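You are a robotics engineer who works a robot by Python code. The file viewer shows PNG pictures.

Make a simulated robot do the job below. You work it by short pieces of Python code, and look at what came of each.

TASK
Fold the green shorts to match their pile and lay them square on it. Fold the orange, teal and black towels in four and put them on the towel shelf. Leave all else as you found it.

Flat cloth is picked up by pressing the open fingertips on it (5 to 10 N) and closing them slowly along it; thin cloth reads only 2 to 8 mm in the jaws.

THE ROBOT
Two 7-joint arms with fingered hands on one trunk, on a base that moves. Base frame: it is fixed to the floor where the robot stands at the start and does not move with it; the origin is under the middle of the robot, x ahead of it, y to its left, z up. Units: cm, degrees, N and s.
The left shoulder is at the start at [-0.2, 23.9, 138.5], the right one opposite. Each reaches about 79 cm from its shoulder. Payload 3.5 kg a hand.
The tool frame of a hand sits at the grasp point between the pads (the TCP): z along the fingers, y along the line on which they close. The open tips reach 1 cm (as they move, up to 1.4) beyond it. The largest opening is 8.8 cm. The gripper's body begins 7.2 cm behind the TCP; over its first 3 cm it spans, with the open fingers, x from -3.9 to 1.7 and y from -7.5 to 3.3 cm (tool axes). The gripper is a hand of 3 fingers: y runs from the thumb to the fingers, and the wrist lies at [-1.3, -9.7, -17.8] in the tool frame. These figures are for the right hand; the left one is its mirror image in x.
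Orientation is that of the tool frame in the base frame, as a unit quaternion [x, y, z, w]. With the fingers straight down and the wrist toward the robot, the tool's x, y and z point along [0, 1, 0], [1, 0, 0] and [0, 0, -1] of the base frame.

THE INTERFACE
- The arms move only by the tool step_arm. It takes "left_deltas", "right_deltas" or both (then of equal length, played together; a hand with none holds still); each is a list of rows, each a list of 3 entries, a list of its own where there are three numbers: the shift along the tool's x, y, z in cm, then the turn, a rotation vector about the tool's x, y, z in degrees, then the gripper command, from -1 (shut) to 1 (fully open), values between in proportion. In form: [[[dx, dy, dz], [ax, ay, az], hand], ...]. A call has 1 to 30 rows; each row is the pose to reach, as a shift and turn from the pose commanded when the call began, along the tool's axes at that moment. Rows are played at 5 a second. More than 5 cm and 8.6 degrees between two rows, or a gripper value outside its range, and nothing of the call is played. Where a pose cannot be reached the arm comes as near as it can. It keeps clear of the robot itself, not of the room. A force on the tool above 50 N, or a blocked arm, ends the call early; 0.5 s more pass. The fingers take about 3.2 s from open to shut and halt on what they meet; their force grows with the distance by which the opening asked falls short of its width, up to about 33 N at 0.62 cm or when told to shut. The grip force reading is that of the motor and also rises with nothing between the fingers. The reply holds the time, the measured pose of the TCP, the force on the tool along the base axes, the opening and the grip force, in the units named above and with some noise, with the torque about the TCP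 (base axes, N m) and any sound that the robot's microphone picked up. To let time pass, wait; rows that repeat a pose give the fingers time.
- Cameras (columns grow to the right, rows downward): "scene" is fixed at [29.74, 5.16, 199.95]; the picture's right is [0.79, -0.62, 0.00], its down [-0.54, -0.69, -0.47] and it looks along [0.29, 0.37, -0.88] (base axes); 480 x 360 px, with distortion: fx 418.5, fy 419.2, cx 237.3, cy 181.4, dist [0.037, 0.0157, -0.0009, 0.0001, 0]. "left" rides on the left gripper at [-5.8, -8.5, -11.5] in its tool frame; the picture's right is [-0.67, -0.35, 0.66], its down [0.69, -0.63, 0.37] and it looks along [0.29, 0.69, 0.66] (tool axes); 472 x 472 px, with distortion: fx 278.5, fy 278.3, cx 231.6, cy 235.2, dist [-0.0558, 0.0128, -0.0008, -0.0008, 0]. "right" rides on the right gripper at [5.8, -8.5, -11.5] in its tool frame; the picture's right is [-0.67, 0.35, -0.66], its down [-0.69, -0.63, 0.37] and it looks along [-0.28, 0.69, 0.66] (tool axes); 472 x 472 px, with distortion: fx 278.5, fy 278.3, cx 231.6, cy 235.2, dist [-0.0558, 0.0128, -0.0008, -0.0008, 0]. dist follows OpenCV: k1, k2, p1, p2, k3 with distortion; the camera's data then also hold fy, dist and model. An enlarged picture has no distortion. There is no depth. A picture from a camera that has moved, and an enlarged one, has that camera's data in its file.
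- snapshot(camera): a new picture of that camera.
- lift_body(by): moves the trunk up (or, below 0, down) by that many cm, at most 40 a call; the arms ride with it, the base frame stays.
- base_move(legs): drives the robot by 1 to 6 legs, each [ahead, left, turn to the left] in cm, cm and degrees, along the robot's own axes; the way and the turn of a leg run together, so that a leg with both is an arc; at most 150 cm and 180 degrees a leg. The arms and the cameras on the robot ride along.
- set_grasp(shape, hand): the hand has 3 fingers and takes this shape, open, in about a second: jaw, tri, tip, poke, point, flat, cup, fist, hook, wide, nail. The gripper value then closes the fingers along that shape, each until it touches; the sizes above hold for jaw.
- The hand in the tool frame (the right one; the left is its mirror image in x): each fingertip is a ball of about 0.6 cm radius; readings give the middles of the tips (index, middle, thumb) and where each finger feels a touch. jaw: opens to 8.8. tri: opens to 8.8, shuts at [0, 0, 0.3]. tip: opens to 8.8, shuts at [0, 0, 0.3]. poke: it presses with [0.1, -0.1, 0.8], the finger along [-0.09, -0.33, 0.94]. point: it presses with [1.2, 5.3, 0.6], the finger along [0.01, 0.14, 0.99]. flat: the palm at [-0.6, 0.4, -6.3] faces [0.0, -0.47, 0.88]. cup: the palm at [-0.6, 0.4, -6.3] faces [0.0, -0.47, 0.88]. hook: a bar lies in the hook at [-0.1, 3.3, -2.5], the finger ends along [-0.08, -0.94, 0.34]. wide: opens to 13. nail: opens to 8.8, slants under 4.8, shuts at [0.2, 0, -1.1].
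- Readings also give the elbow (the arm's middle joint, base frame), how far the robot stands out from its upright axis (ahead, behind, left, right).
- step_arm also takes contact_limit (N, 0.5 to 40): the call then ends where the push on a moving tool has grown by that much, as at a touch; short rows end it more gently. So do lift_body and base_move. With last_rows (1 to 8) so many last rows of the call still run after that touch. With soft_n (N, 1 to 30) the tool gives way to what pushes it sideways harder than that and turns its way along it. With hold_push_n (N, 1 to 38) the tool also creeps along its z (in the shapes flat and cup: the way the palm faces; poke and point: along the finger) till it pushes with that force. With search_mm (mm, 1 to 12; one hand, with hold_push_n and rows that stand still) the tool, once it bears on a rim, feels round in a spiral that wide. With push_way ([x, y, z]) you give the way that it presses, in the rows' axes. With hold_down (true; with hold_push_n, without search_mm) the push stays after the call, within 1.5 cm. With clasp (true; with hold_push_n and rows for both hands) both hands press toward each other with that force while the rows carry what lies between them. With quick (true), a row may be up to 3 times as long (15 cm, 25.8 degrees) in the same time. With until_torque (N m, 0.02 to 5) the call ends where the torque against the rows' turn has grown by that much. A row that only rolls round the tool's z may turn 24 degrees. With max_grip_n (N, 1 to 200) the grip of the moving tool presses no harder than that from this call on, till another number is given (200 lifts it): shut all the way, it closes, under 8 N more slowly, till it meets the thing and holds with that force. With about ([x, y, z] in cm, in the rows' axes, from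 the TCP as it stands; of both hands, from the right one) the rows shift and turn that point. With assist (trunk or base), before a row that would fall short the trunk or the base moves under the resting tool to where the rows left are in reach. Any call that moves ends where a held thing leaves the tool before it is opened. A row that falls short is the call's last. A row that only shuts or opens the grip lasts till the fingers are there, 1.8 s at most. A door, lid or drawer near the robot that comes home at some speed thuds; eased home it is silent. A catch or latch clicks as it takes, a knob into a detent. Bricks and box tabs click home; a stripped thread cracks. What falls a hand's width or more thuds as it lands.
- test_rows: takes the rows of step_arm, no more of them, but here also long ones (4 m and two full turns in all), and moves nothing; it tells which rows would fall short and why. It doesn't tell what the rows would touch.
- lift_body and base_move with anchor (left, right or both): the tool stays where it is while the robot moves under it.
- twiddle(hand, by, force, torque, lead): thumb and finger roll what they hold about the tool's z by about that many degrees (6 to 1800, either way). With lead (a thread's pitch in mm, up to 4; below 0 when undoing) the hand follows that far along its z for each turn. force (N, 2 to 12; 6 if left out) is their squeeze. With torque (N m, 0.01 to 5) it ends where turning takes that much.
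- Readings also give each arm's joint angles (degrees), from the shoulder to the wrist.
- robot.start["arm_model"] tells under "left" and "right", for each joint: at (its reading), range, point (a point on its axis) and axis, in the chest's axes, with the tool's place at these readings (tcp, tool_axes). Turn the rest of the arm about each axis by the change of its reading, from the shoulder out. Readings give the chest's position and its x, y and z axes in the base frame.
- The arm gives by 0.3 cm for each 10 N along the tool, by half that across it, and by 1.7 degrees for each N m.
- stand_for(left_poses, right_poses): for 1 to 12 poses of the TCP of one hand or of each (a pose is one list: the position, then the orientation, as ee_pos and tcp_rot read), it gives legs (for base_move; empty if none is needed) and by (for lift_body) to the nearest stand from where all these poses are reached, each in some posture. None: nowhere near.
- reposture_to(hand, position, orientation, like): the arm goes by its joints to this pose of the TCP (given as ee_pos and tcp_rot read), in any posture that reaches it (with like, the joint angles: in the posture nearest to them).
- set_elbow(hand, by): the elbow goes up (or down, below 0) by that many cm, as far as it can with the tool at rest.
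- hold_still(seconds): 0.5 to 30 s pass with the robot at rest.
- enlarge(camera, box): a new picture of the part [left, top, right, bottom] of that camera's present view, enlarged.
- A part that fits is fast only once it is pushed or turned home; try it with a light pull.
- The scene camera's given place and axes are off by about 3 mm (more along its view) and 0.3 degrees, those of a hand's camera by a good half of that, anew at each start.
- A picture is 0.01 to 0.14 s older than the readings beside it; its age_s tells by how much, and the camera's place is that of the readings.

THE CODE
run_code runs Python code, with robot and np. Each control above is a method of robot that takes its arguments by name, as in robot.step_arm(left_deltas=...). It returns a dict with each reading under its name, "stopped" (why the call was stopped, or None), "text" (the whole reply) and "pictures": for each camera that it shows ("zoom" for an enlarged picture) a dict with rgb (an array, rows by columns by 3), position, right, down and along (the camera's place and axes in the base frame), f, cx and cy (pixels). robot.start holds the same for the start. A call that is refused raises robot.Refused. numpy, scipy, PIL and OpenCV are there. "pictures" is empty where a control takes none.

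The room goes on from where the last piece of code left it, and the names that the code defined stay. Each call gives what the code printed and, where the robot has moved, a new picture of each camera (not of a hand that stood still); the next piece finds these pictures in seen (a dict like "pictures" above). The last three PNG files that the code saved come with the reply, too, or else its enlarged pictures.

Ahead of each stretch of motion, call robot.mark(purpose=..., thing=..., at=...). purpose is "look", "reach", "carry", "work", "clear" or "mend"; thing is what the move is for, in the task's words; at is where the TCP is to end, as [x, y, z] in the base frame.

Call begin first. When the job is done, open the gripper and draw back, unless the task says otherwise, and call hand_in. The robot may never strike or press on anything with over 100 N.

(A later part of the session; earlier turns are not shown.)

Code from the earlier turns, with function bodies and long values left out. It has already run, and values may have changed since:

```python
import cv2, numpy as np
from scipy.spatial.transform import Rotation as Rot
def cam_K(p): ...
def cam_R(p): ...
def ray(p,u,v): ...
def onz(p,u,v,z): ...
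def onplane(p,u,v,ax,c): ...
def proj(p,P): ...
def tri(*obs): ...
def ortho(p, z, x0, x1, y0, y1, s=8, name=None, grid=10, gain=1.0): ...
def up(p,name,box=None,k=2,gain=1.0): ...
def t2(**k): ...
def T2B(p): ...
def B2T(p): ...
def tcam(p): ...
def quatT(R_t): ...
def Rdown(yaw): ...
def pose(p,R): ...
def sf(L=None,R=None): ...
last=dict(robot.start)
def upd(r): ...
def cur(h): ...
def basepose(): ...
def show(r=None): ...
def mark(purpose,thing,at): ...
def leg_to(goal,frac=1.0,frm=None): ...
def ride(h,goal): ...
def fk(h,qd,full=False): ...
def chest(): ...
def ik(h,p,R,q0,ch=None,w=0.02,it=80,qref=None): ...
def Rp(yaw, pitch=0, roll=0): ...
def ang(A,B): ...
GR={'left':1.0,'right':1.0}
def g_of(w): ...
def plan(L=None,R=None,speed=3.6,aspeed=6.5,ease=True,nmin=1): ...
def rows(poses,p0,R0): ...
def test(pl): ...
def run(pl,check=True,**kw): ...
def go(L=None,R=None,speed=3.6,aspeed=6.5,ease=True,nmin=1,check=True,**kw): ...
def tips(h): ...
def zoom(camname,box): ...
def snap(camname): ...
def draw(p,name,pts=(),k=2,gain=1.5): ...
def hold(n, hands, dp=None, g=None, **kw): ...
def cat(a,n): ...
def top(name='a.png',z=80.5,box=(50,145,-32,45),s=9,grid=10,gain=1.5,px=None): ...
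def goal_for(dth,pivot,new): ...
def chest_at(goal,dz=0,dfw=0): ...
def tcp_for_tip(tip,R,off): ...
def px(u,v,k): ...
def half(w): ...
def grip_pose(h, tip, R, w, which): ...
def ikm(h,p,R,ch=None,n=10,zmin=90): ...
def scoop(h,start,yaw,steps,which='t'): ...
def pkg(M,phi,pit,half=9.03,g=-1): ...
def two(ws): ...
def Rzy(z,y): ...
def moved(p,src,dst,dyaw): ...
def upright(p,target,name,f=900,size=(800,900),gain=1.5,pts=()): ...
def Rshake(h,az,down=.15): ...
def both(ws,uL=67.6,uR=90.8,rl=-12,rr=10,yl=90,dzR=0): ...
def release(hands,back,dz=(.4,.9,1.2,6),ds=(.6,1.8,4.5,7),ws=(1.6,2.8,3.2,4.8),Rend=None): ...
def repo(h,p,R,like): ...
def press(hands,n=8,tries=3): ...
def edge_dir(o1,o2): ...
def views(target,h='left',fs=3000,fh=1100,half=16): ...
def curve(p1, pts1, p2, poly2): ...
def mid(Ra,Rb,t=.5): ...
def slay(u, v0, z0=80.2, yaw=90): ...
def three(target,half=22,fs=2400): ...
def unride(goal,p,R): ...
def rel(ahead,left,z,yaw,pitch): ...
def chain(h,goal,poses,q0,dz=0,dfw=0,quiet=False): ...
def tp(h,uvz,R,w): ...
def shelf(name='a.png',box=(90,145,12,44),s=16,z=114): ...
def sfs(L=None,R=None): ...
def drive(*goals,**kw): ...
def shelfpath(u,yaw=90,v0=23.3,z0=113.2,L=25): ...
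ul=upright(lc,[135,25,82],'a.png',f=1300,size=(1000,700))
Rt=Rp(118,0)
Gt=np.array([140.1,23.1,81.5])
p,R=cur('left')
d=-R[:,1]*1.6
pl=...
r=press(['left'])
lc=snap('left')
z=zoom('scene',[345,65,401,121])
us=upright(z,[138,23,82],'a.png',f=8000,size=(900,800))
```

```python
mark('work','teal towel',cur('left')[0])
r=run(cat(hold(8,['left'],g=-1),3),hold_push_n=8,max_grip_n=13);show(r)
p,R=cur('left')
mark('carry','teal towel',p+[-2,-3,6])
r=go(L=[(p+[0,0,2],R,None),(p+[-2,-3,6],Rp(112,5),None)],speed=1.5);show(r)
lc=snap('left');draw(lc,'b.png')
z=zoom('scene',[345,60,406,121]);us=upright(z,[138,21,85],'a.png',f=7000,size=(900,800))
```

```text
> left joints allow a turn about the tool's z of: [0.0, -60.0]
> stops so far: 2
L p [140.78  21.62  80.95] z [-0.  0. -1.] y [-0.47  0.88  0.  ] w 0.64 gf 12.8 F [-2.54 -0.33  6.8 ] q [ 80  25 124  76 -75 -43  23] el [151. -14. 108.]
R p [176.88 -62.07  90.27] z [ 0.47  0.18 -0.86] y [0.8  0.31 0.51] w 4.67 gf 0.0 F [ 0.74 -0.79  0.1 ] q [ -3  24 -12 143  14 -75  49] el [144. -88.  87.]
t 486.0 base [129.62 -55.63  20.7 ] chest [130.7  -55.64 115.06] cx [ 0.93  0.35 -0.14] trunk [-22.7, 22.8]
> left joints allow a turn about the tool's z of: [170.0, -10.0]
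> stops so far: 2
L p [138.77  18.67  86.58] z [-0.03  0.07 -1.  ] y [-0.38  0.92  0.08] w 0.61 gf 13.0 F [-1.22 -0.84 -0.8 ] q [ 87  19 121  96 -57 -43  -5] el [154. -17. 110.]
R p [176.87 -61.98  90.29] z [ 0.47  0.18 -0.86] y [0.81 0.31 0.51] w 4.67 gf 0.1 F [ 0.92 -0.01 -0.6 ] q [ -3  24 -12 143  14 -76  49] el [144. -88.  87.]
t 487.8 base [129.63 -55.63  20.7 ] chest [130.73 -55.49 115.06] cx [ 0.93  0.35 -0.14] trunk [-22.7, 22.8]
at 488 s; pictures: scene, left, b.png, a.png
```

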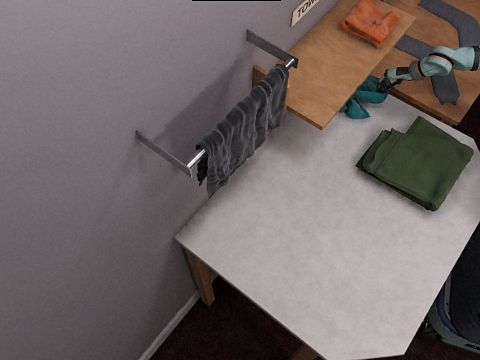

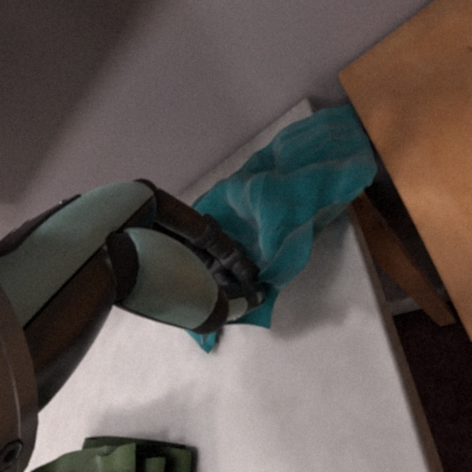

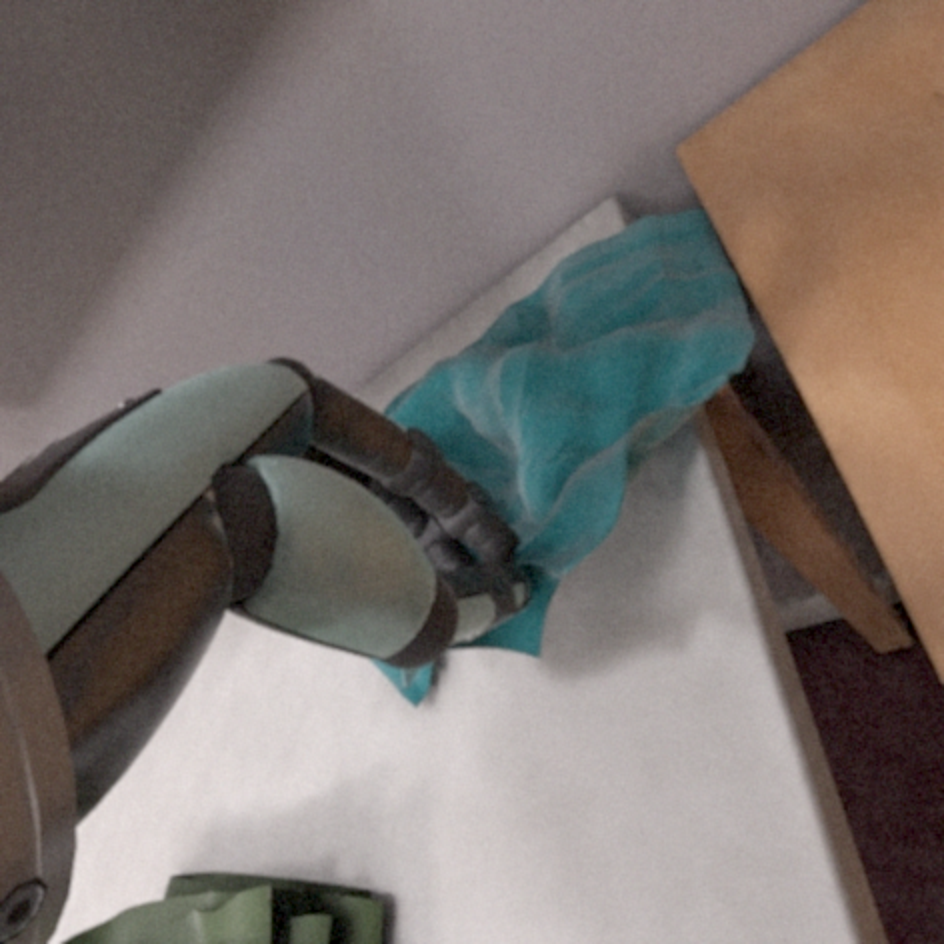

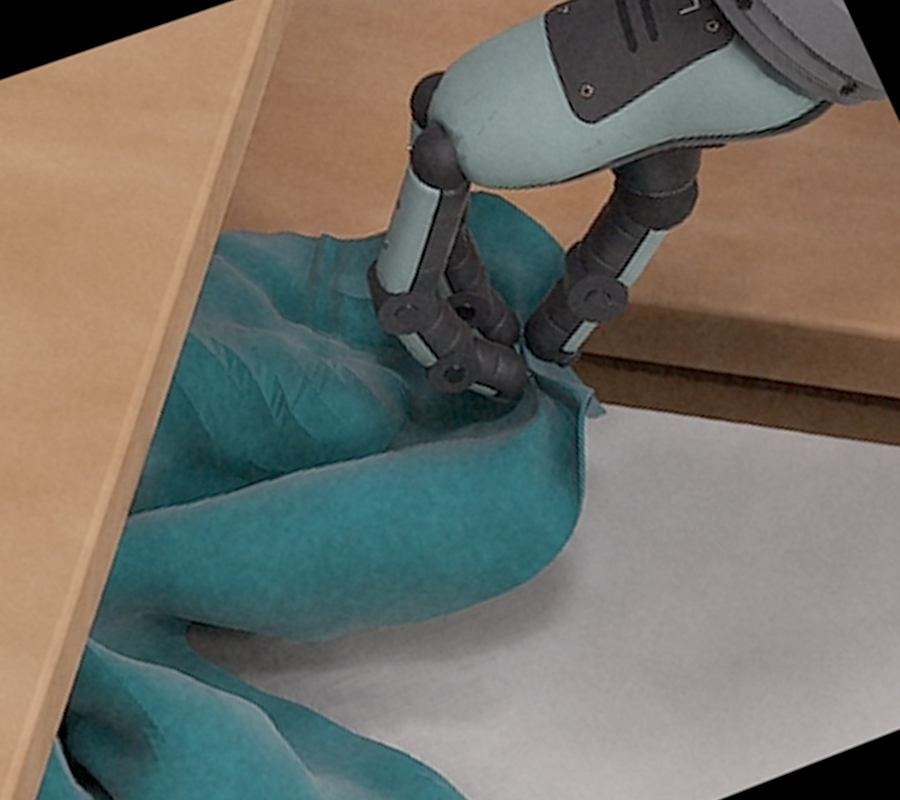

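```python
mark('carry','teal towel',[133,13,123])
pl=plan(L=[([136.5,15.5,94],Rp(105,8),None),([134,14,104],Rp(95,14),None),([133,13,114],Rp(85,20),None)],speed=2.4);print(test(pl))
r=run(pl);show(r)
r=upd(robot.lift_body(by=9));show(r)
lc=snap('left');draw(lc,'b.png')
z=zoom('scene',[345,0,480,121]);us=upright(z,[133,13,104],'a.png',f=3000,size=(900,900))
```

```text
every row is in reach
> left joints allow a turn about the tool's z of: [200.0, -150.0]
> stops so far: 2
L p [132.98  12.98 113.98] z [ 0.03  0.34 -0.94] y [0.08 0.94 0.34] w 0.61 gf 13.2 F [-1.57 -0.56 -0.1 ] q [112  25  91 127 -33 -84 -50] el [154. -18. 126.]
R p [176.87 -61.99  90.28] z [ 0.47  0.18 -0.86] y [0.81 0.31 0.51] w 4.67 gf 0.0 F [0.94 0.09 0.1 ] q [ -3  24 -12 144  15 -76  49] el [145. -88.  87.]
t 491.1 base [129.63 -55.63  20.7 ] chest [130.75 -55.5  114.93] cx [ 0.93  0.35 -0.14] trunk [-22.7, 22.8]
L p [133.07  13.06 122.84] z [ 0.03  0.34 -0.94] y [0.08 0.94 0.34] w 0.61 gf 13.0 F [-1.78  0.73 -0.8 ] q [102  20  92 124 -31 -84 -43] el [152. -20. 132.]
R p [176.97 -61.97  99.14] z [ 0.47  0.18 -0.86] y [0.81 0.31 0.51] w 4.67 gf 0.1 F [-1.    0.54  0.4 ] q [ -5   9  -6 138  18 -73  31] el [141. -82.  94.]
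t 493.0 base [129.62 -55.63  20.7 ] chest [128.26 -56.42 124.15] cx [ 0.93  0.36 -0.05] trunk [-31.7, 13.8]
at 495 s; pictures: scene, right, left, b.png, a.png
```

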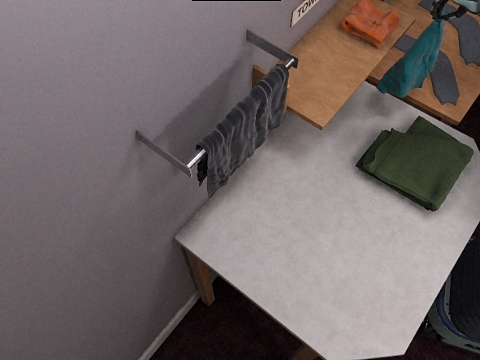

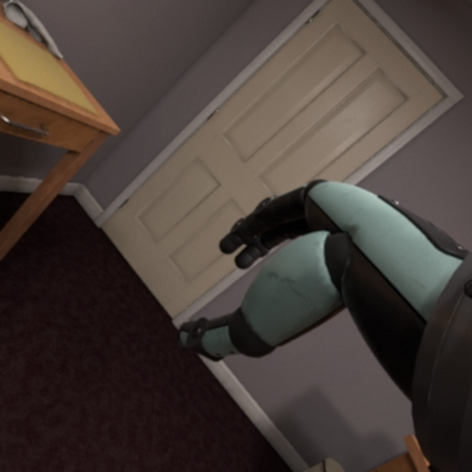

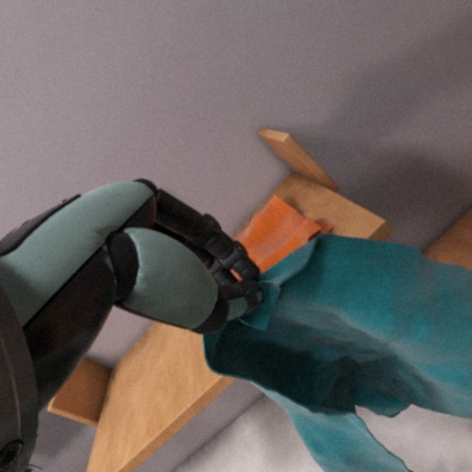

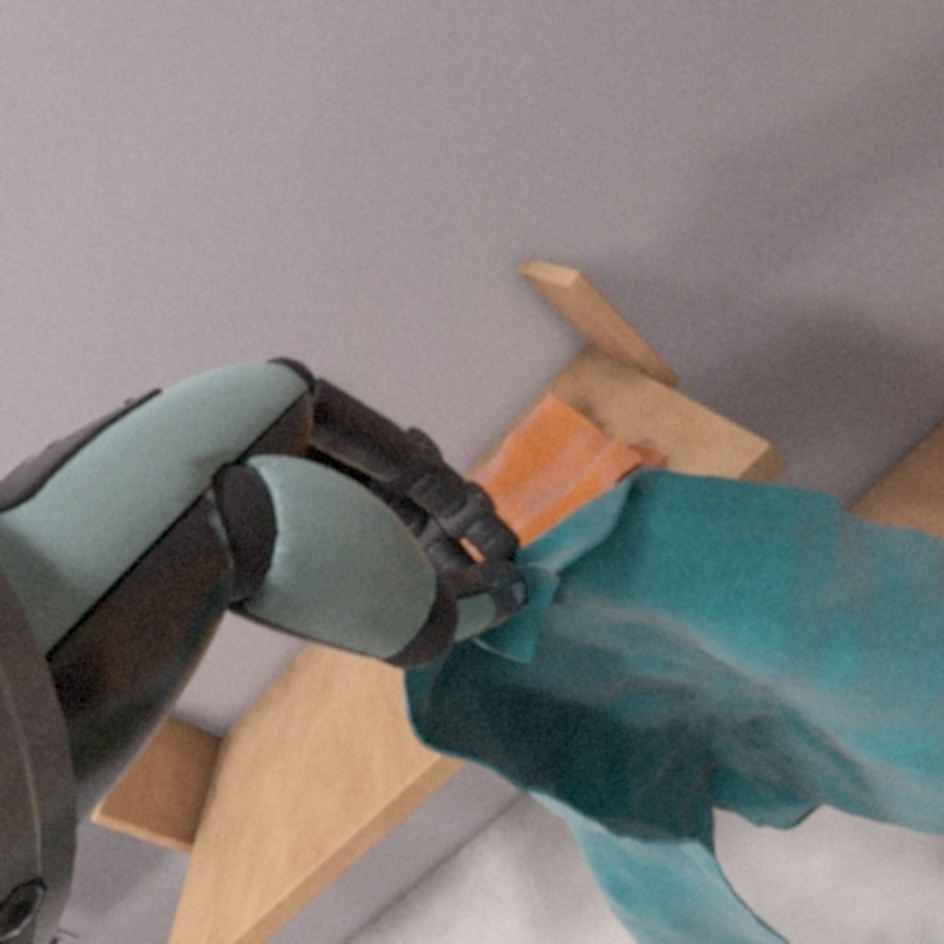

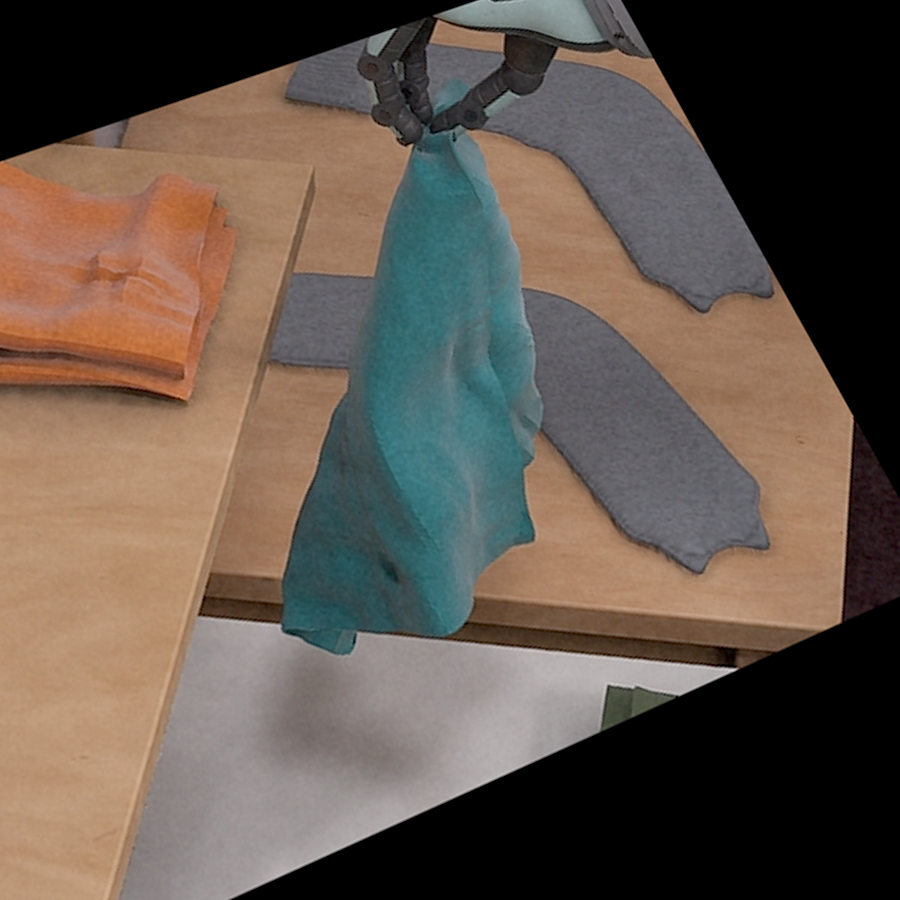

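```python
mark('carry','teal towel',[79,1,123])
r=upd(robot.set_elbow(hand='left',by=-36));show(r)
r=drive([118,-56,58])
lc=snap('left');draw(lc,'b.png')
```

```text
L p [132.97  13.12 122.91] z [ 0.03  0.34 -0.94] y [0.09 0.94 0.34] w 0.61 gf 13.1 F [-1.45  1.26 -0.9 ] q [  44   37   60  123   44 -153   48] el [136.  -9. 109.]
R p [176.88 -61.94  99.25] z [ 0.47  0.18 -0.86] y [0.81 0.31 0.51] w 4.67 gf 0.0 F [0.84 0.93 0.6 ] q [ -5   9  -6 138  18 -73  31] el [141. -82.  94.]
t 497.5 base [129.62 -55.63  20.7 ] chest [128.19 -56.39 124.14] cx [ 0.93  0.36 -0.05] trunk [-31.7, 13.8]
L p [ 78.85   0.77 122.94] z [-0.18  0.29 -0.94] y [-0.5   0.8   0.34] w 0.61 gf 13.2 F [ 0.09 -0.94  0.2 ] q [  44   37   60  123   44 -153   48] el [ 95. -15. 109.]
R p [159.23 -32.4   99.31] z [ 0.27  0.43 -0.86] y [0.45 0.73 0.51] w 4.67 gf 0.0 F [-0.7  1.4  0.4] q [ -5   9  -6 138  18 -73  31] el [143. -71.  94.]
t 500.5 base [118.08 -56.52  58.5 ] chest [117.15 -57.42 124.14] cx [ 0.53  0.85 -0.05] trunk [-31.7, 13.8]
> stops so far: 2
at 501 s; pictures: scene, right, left, b.png
```

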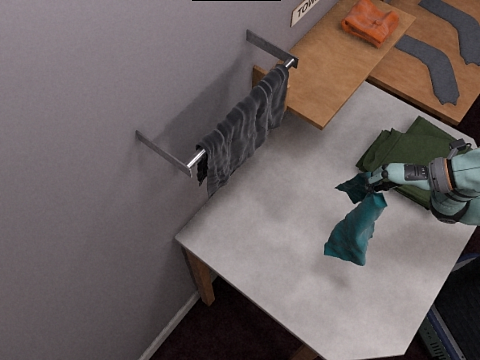

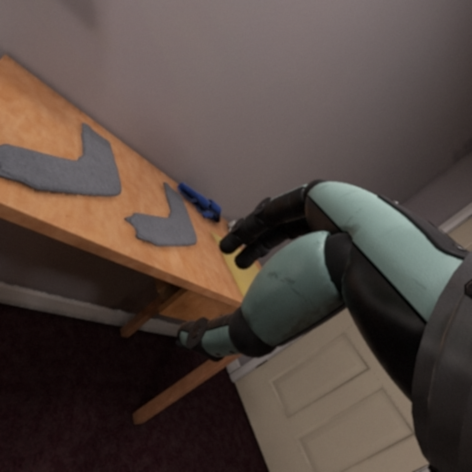

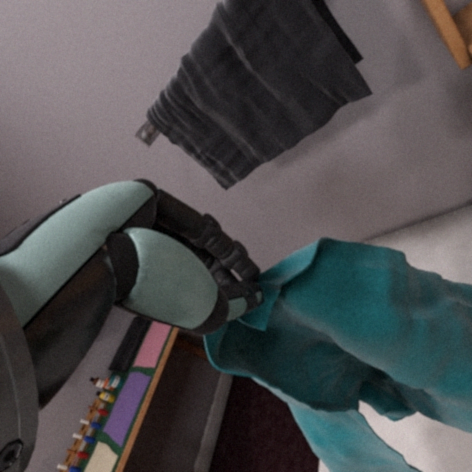

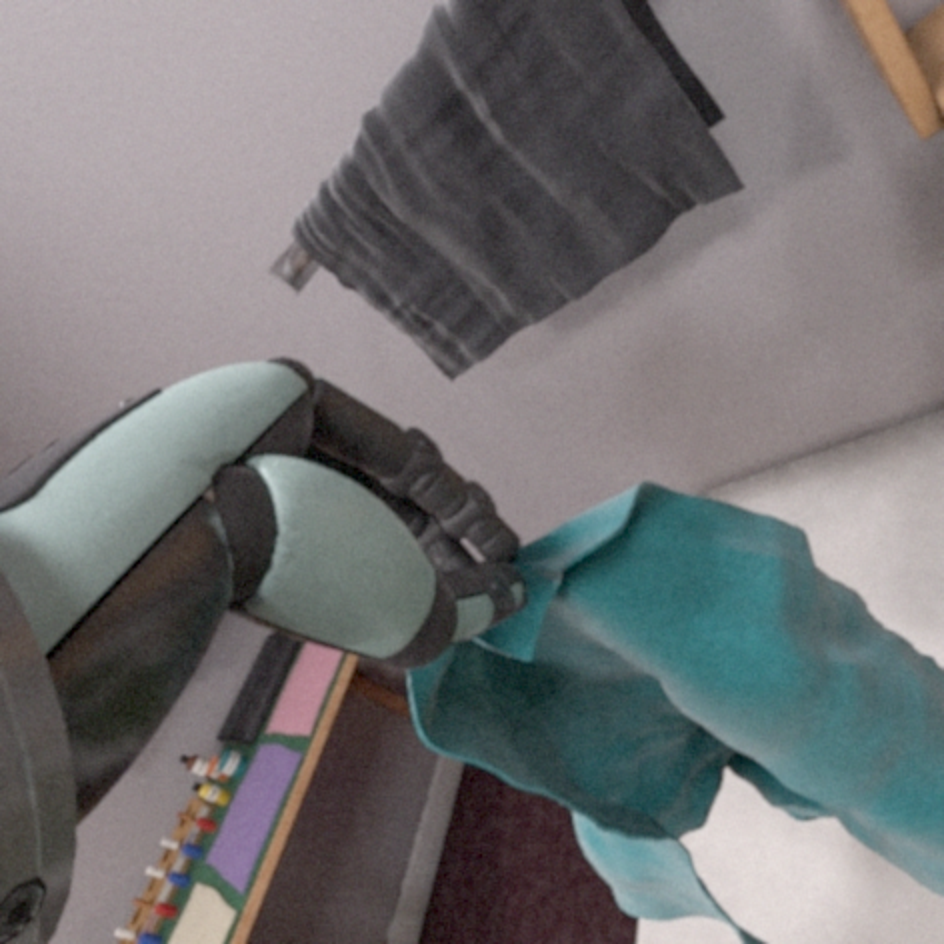

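```python
mark('carry','teal towel',[79,1,123])
r=drive([76,-54,90],anchor='left')
us,lc,rc=three([79,1,105])
```

```text
L p [ 79.3    0.71 123.  ] z [-0.18  0.29 -0.94] y [-0.5   0.8   0.35] w 0.61 gf 13.1 F [-1.62 -0.34 -0.1 ] q [  62  -11    1  109   10 -156   84] el [ 80. -22. 110.]
R p [117.31 -14.16  99.23] z [ 0.08  0.5  -0.86] y [0.14 0.85 0.51] w 4.67 gf 0.2 F [-0.24 -0.15  1.  ] q [ -5   9  -6 138  18 -73  31] el [116. -56.  94.]
t 508.8 base [ 88.21 -52.01  80.7 ] chest [ 88.01 -53.28 124.14] cx [ 0.16  0.98 -0.05] trunk [-31.7, 13.8]
> stops so far: 2
> cut short: leg 1
at 510 s; pictures: scene, right, left, a.png, b.png, c.png
```

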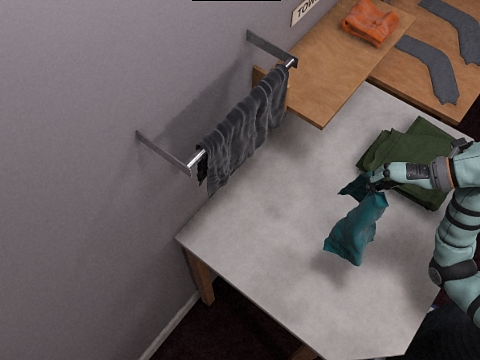

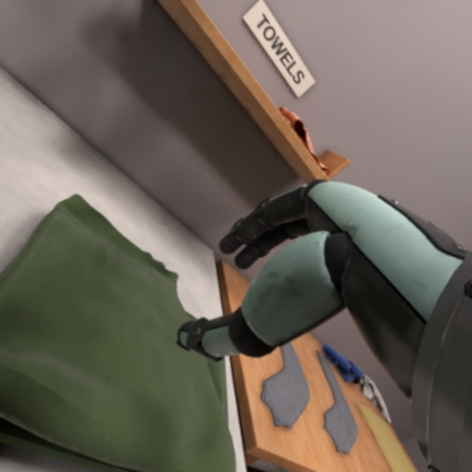

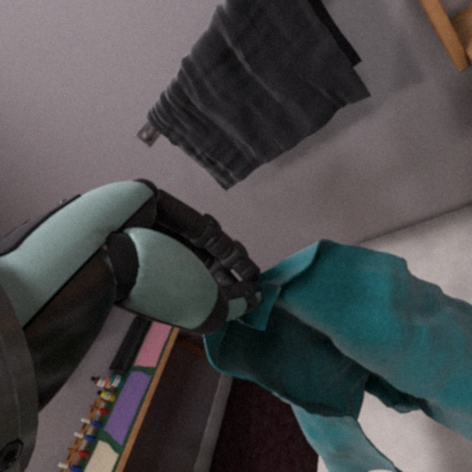

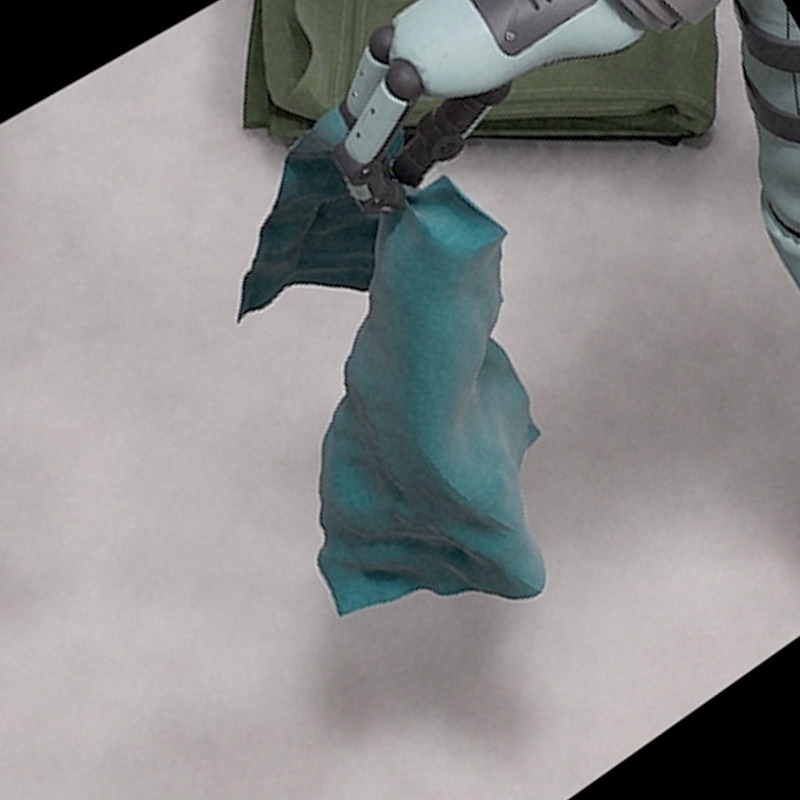

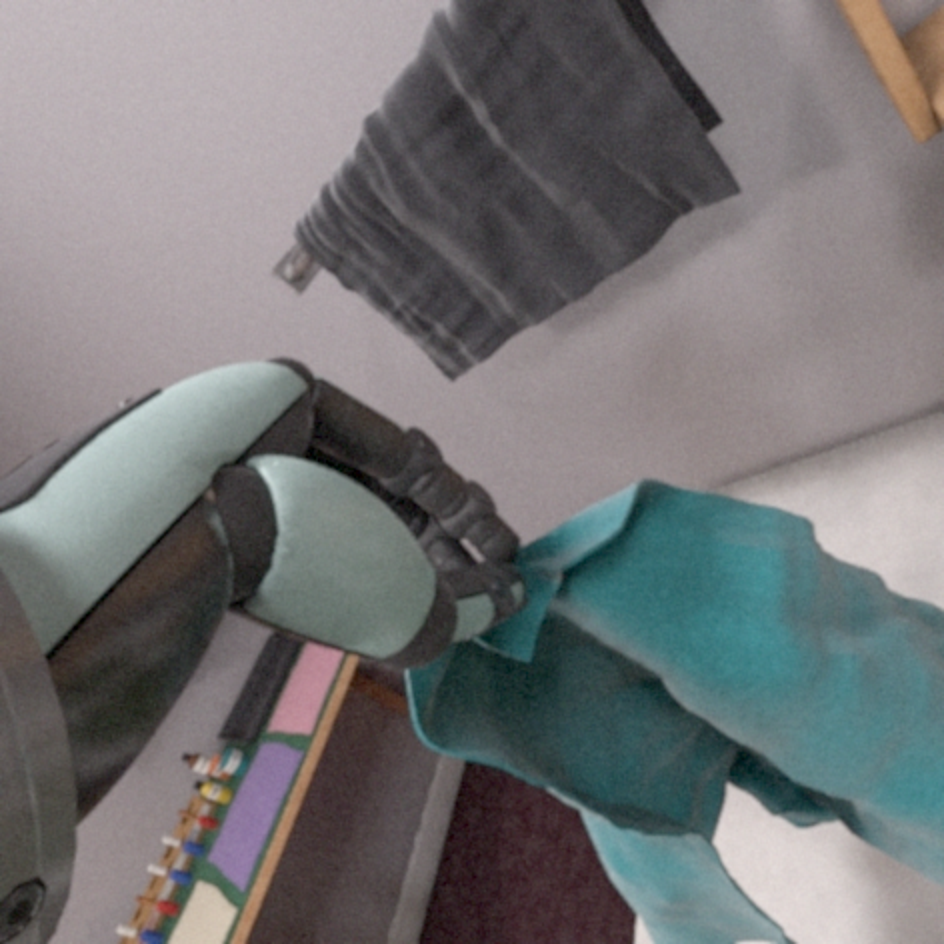

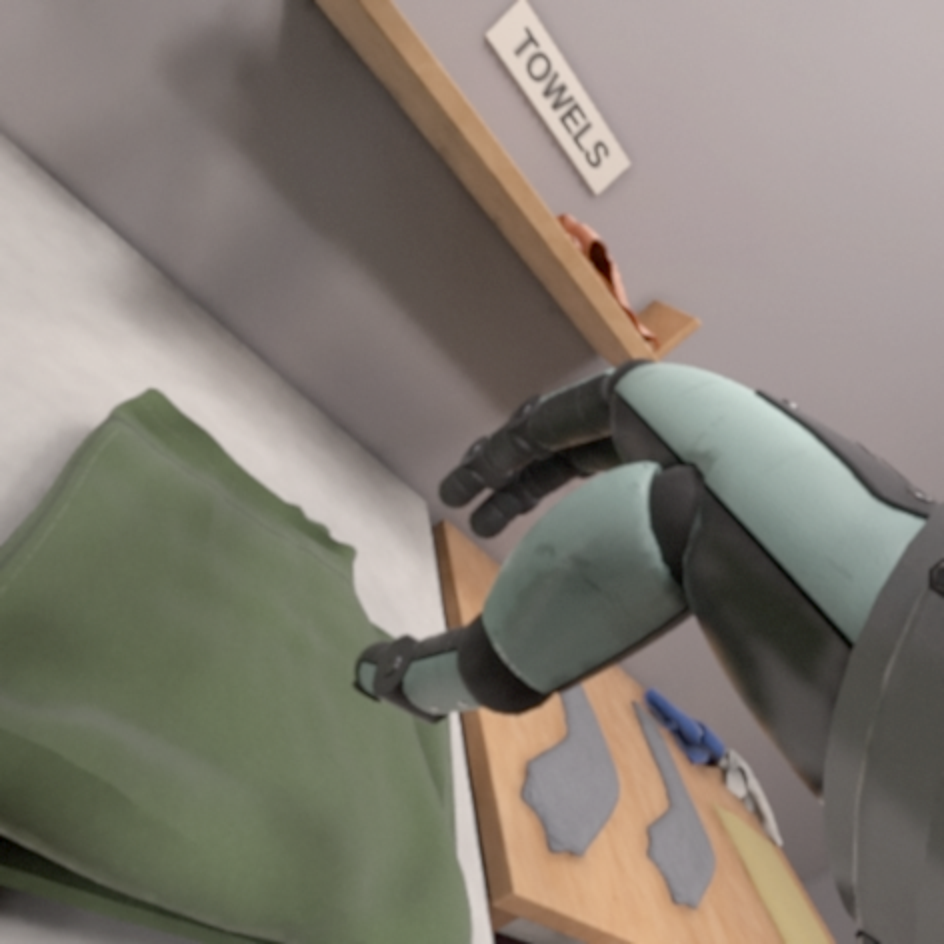

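```python
mark('carry','teal towel',[68,-3,121])
r=drive([77,-53,90])
pl=plan(L=[([68,-3,121],Rp(55,20),None)],R=[([93,-9,103],Rshake('right',160,.3),g_of(3.4))],aspeed=6);print(test(pl))
mark('reach','teal towel',[93,-9,103])
r=run(pl);show(r)
robot.hold_still(seconds=0.8)
us,ur=views([75,-3,103],'right',half=18,fh=900)
```

```text
L p [ 59.57  -2.32 122.99] z [-0.23  0.26 -0.94] y [-0.62  0.71  0.34] w 0.61 gf 13.3 F [-1.01 -0.38 -0.2 ] q [  62  -11    1  109   10 -156   84] el [ 64. -24. 110.]
R p [ 99.51 -10.95  99.28] z [ 0.    0.51 -0.86] y [0.01 0.86 0.51] w 4.67 gf 0.0 F [-1.05  0.76  1.2 ] q [ -5   9  -6 138  18 -73  31] el [105. -52.  94.]
t 512.1 base [ 76.8  -52.96  89.5 ] chest [ 76.77 -54.25 124.14] cx [ 0.01  1.   -0.05] trunk [-31.7, 13.8]
> stops so far: 2
every row is in reach
> left joints allow a turn about the tool's z of: [110.0, -40.0]
> right joints allow a turn about the tool's z of: [70.0, -20.0]
> stops so far: 2
L p [ 67.93  -2.99 120.93] z [ 0.2   0.29 -0.94] y [0.53 0.77 0.35] w 0.61 gf 13.2 F [ 1.18 -1.1   1.1 ] q [  54   14    0  118   82 -131   54] el [ 50. -24. 108.]
R p [ 92.91  -8.99 103.02] z [-0.9   0.33 -0.29] y [0.34 0.94 0.  ] w 3.42 gf 0.1 F [-0.04  1.14  2.  ] q [ -2  13   2 126  64 -59  67] el [108. -50.  95.]
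t 517.1 base [ 76.83 -52.94  89.5 ] chest [ 76.87 -54.17 124.16] cx [ 0.01  1.   -0.05] trunk [-31.7, 13.8]
at 519 s; pictures: scene, right, left, a.png, b.png
```

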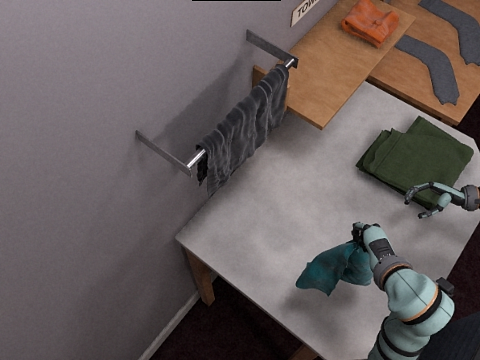

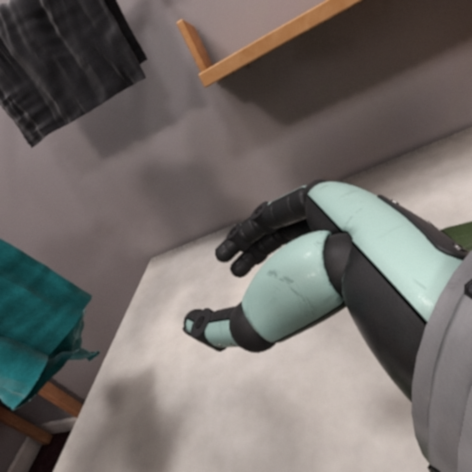

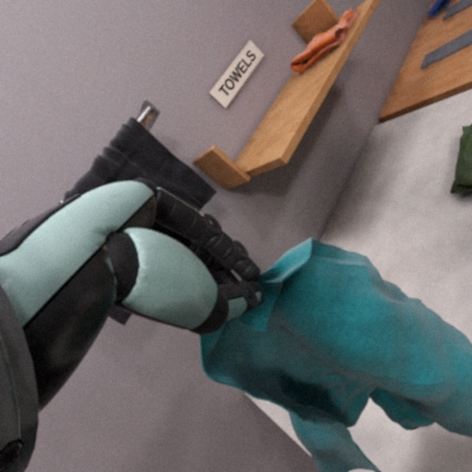

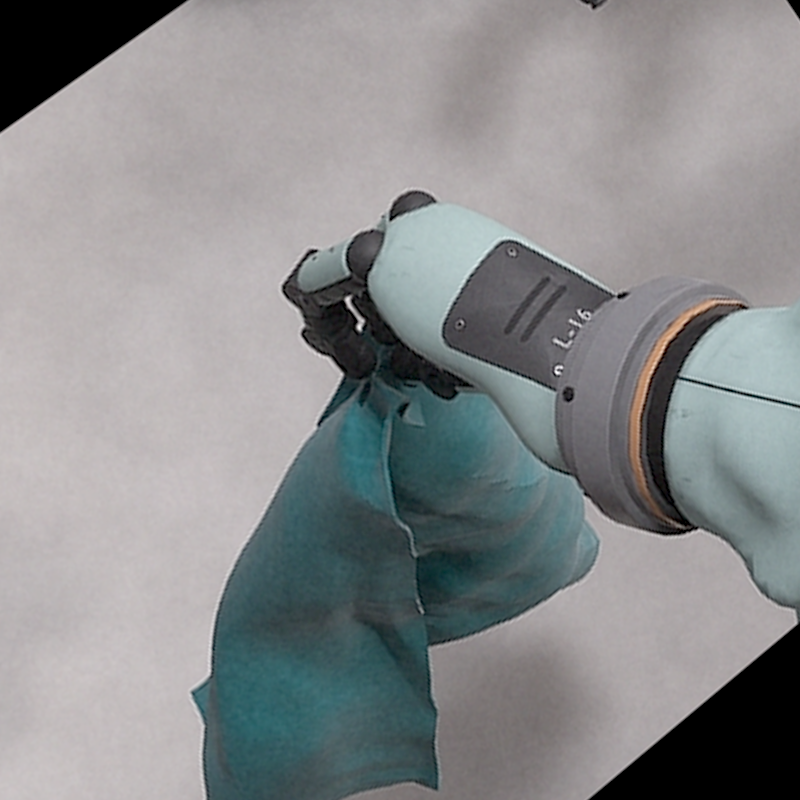

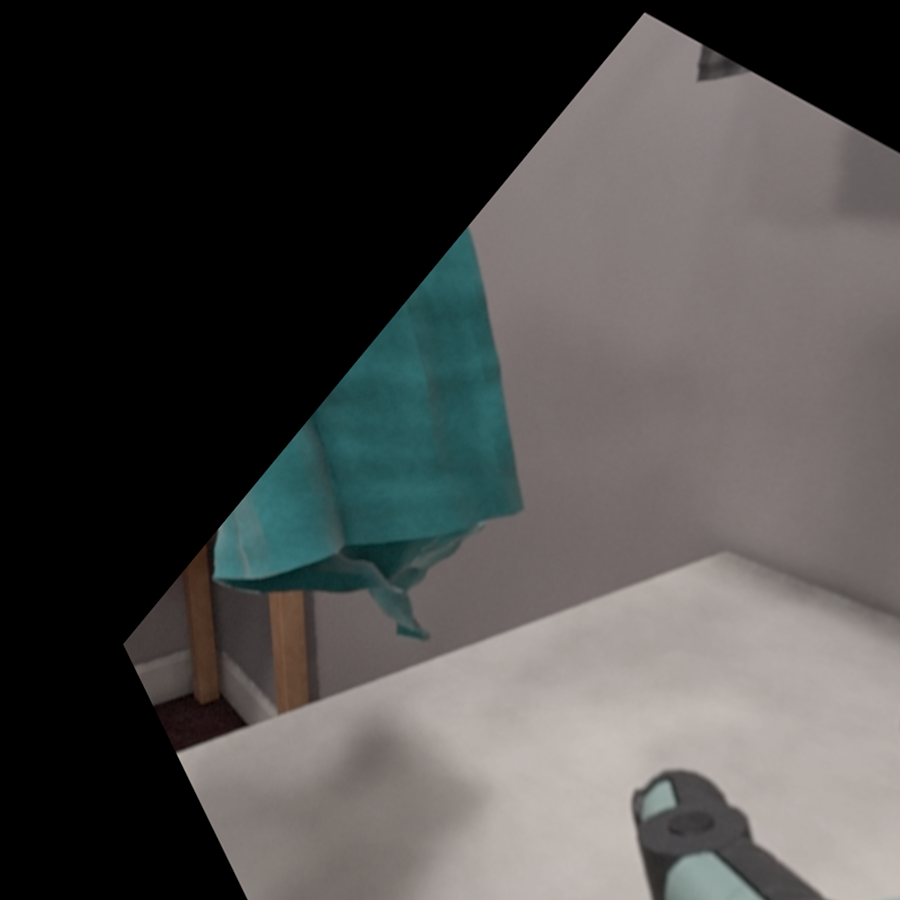

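```python
o,w=ray(ur,523,510)
for t in range(24,42,3):
    X=o+w*t;print(t,X.round(1),np.linalg.norm(X-cur('left')[0]).round(1))
ur1=ur
mark('reach','teal towel',[85,3,103])
r=go(R=[([85,3,103],Rshake('right',195,.4),None)]);show(r)
us,ur=views([75,-1,102],'right',half=12,fh=1000)
```

```text
24 [ 81.8  -5.5 103.5] 22.5
27 [ 79.7  -3.7 102.4] 22.0
30 [ 77.6  -1.9 101.3] 21.8
33 [ 75.4  -0.  100.3] 22.2
36 [73.3  1.8 99.2] 22.9
39 [71.2  3.6 98.2] 23.9
> right joints allow a turn about the tool's z of: [110.0, -60.0]
> stops so far: 2
L p [ 67.96  -3.02 120.95] z [ 0.2   0.29 -0.94] y [0.53 0.77 0.35] w 0.61 gf 12.7 F [ 0.3  -0.89  1.9 ] q [  54   14    0  118   83 -131   54] el [ 50. -24. 108.]
R p [ 84.94   2.97 103.03] z [-0.9  -0.24 -0.37] y [-0.26  0.97  0.  ] w 3.42 gf 0.0 F [ 0.7  -0.06  1.6 ] q [ 38  21  -8  76 106 -73  37] el [109. -30. 103.]
t 521.3 base [ 76.83 -52.95  89.5 ] chest [ 76.89 -54.08 124.16] cx [ 0.01  1.   -0.05] trunk [-31.7, 13.8]
at 523 s; pictures: scene, right, a.png, b.png
```

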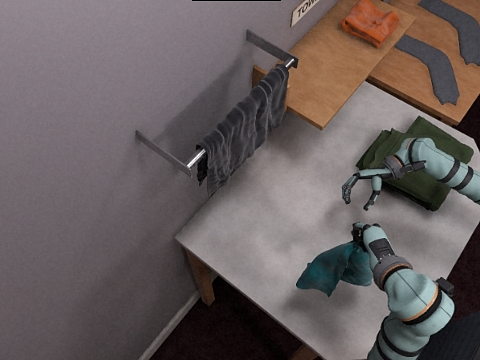

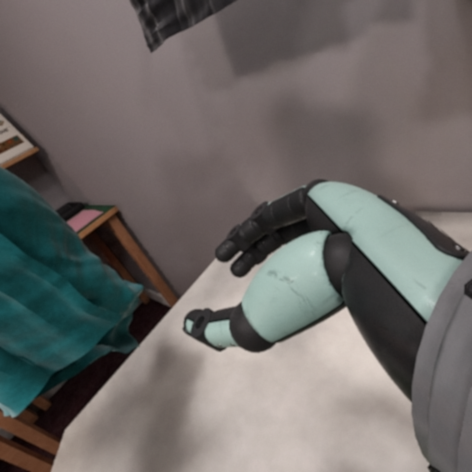

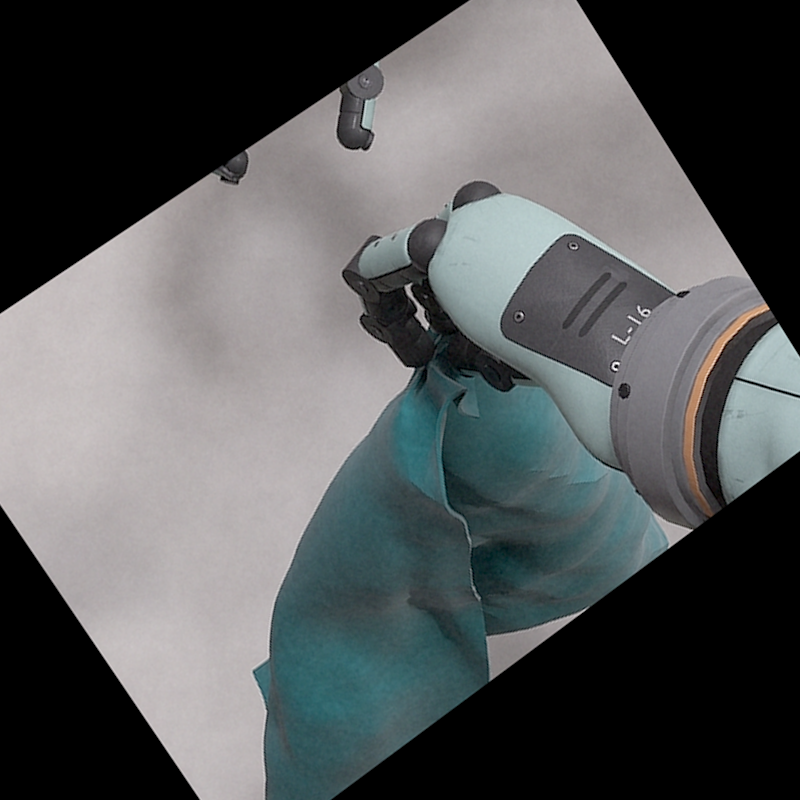

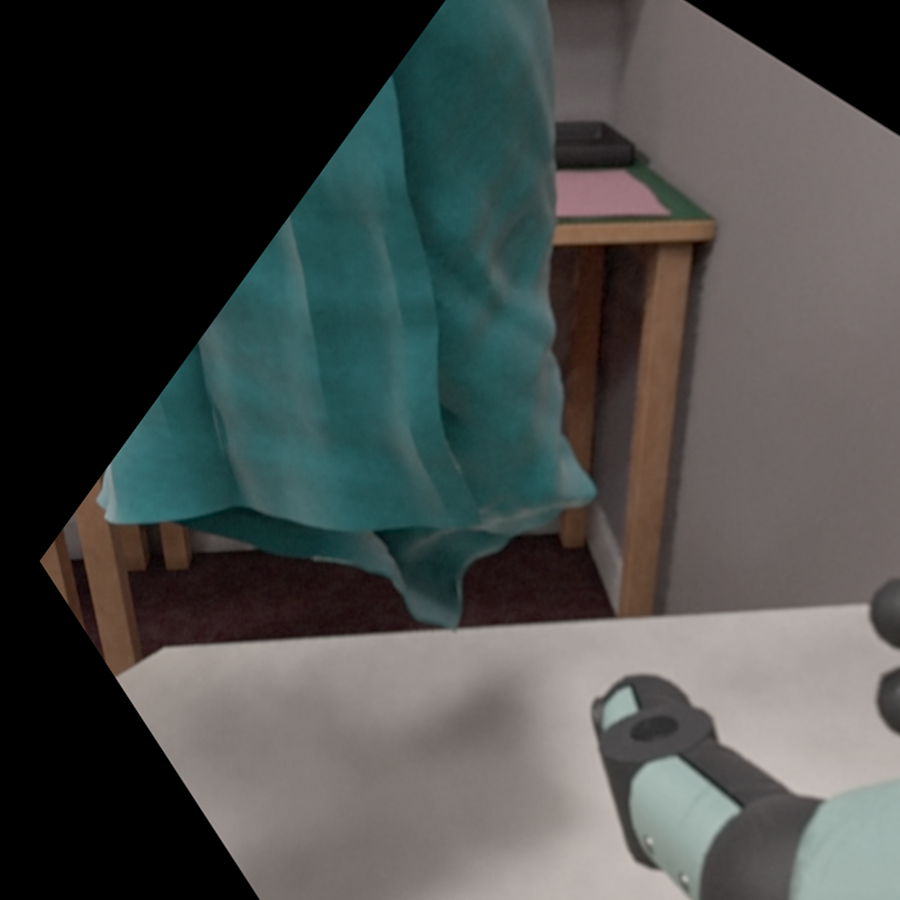

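```python
C,e=tri((ur1,523,510),(ur,481,524));print(C.round(2),e)
print('top edge');curve(ur1,[(515,470),(506,420),(499,365),(485,290)],ur,[(481,524),(460,470),(441,410),(438,330),(425,260),(408,190),(395,80)])
print('bottom edge');x=curve(ur1,[(490,519),(450,528),(400,538),(345,546)],ur,[(481,524),(400,528),(350,531),(290,522),(240,505),(170,520),(110,520)])
```

```text
[ 75.83  -0.36 100.48] [0.01, 0.01]
top edge
(515, 470) [458. 464.] [ 76.   -0.9 102.1] [0.01, 0.01]
(506, 420) [440. 388.] [ 75.9  -1.3 104. ] [0.0, 0.0]
(499, 365) [433. 301.] [ 75.6  -1.4 105.9] [0.01, 0.01]
(485, 290) [406. 175.] [ 75.4  -1.9 108.4] [0.01, 0.01]
bottom edge
(490, 519) [411. 527.] [ 76.   -2.  100.6] [0.0, 0.0]
(450, 528) [336. 529.] [ 76.   -3.7 100.6] [0.0, 0.0]
(400, 538) [287. 521.] [ 74.7  -4.9 100.1] [0.0, 0.0]
(345, 546) [249. 508.] [72.9 -6.  99.5] [0.0, 0.0]
at 523 s; pictures: none, as the robot has not moved
```

```python
PL=cur('left')[0];Rz=Rot.from_euler('z',-45,degrees=True).as_matrix()
C2=PL+Rz@(C-PL);print(C2)
RG=Rshake('right',213,.2);G=C2+1.7*np.array([-.7,-.7,0])+[0,0,2.0]
mark('reach','teal towel',G)
pl=plan(L=[(PL,Rp(10,20),None)],R=[(G-RG[:,2]*7.5,RG,g_of(3.4))],aspeed=5);print(test(pl))
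r=run(pl);show(r)
robot.hold_still(seconds=0.8)
us,ur=views(G,'right',half=9,fh=1200);ur=upright(zoom('right',[90,190,320,420]),G,'b.png',f=1200,size=(900,900),pts=[C2,G])
```

```text
[ 75.4   -6.71 100.48]
every row is in reach
> left joints allow a turn about the tool's z of: [50.0, -170.0]
> right joints allow a turn about the tool's z of: [110.0, -60.0]
> stops so far: 2
L p [ 67.96  -2.99 120.89] z [ 0.33  0.06 -0.94] y [0.93 0.16 0.34] w 0.61 gf 13.2 F [ 0.1  -0.44  0.8 ] q [  60   18    6   92  124 -133   20] el [ 49. -22. 112.]
R p [ 80.39  -3.89 103.95] z [-0.82 -0.54 -0.2 ] y [-0.55  0.84  0.  ] w 3.42 gf 0.0 F [ 0.92 -0.01  0.6 ] q [ 37  18 -11  75 125 -86  36] el [107. -30. 102.]
t 525.9 base [ 76.83 -52.94  89.5 ] chest [ 76.84 -54.02 124.11] cx [ 0.01  1.   -0.06] trunk [-31.7, 13.8]
at 527 s; pictures: scene, right, left, a.png, b.png
```

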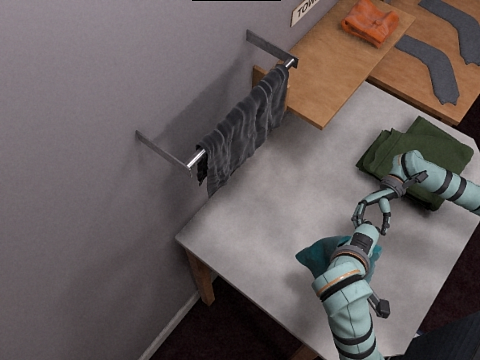

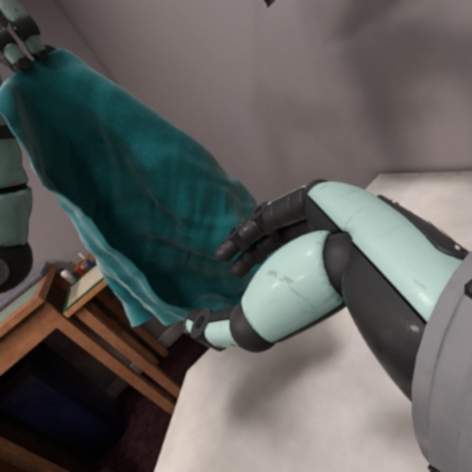

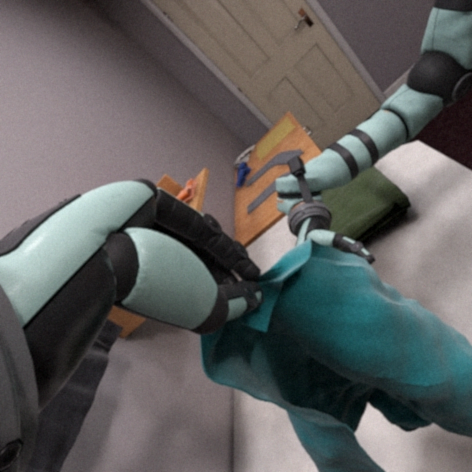

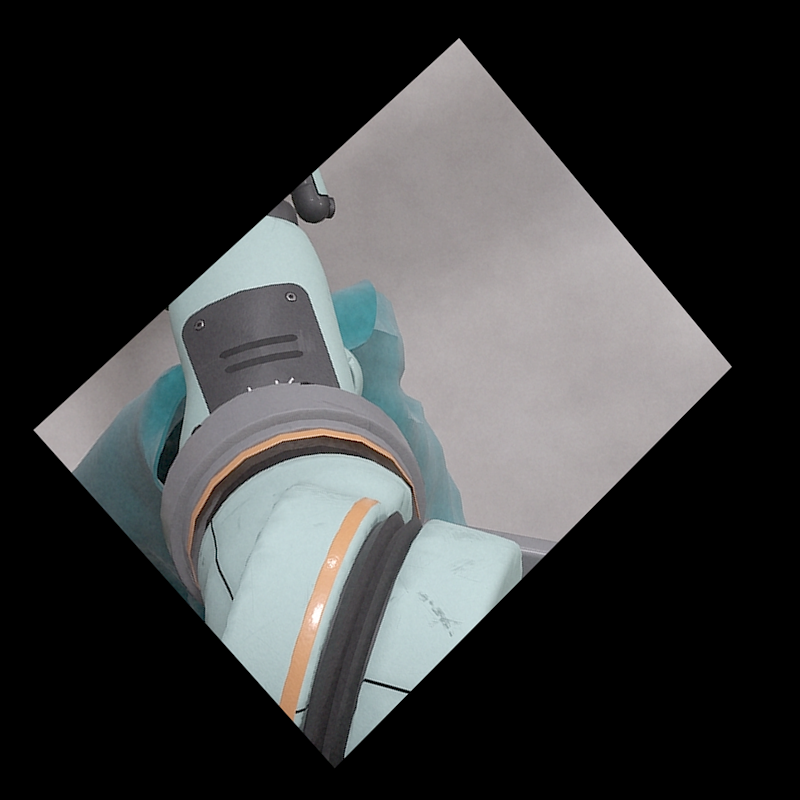

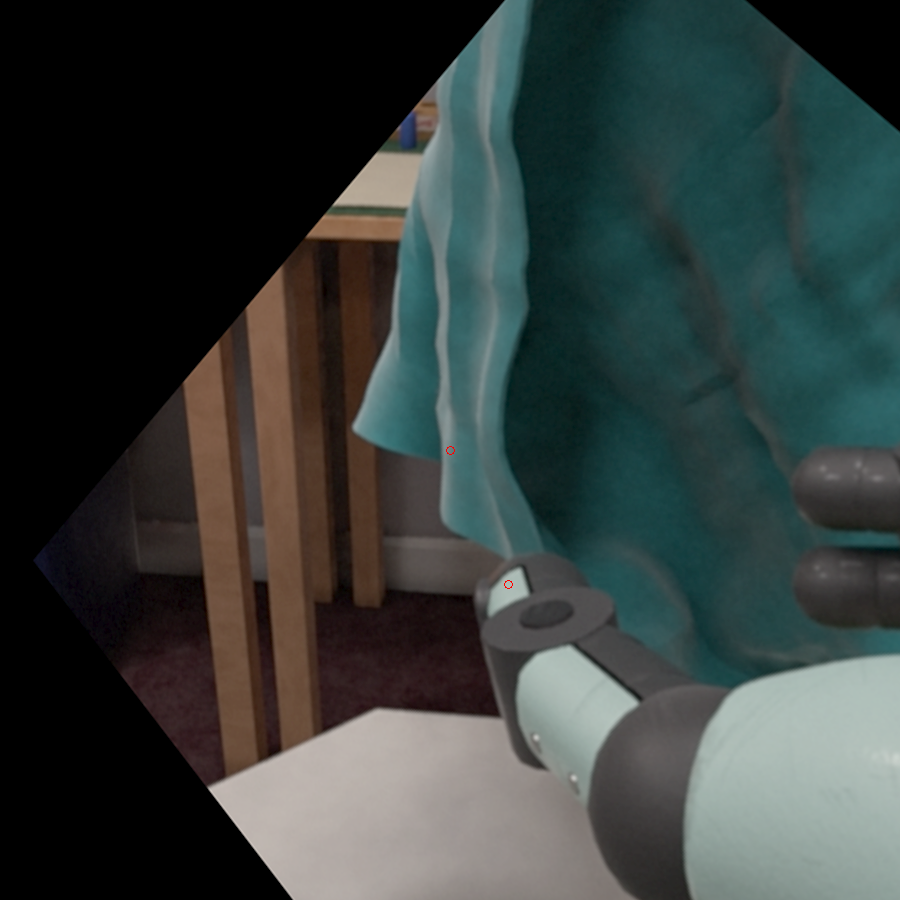

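```python
G=G+np.array(ur['right'])*.55+[0,0,.1]+RG[:,2]*.2;print(G)
mark('reach','teal towel',G)
r=go(R=[(G-RG[:,2]*3.5,RG,None),(G,RG,None)],speed=1.6);show(r)
ur=upright(zoom('right',[120,190,320,390]),G,'b.png',f=1200,size=(900,900),pts=[G])
```

```text
[ 73.98  -7.46 102.54]
> right joints allow a turn about the tool's z of: [120.0, -70.0]
> stops so far: 2
L p [ 67.92  -2.99 120.93] z [ 0.33  0.05 -0.94] y [0.93 0.16 0.34] w 0.61 gf 12.9 F [-0.04 -0.61  1.1 ] q [  60   18    6   92  124 -133   20] el [ 49. -22. 112.]
R p [ 73.93  -7.41 102.54] z [-0.83 -0.53 -0.19] y [-0.54  0.84  0.  ] w 3.42 gf 0.1 F [ 0.08 -0.53  1.4 ] q [ 32  12 -16  83 114 -77  37] el [105. -32. 100.]
t 528.6 base [ 76.83 -52.94  89.5 ] chest [ 76.82 -54.04 124.11] cx [ 0.01  1.   -0.06] trunk [-31.7, 13.8]
at 529 s; pictures: scene, right, b.png
```

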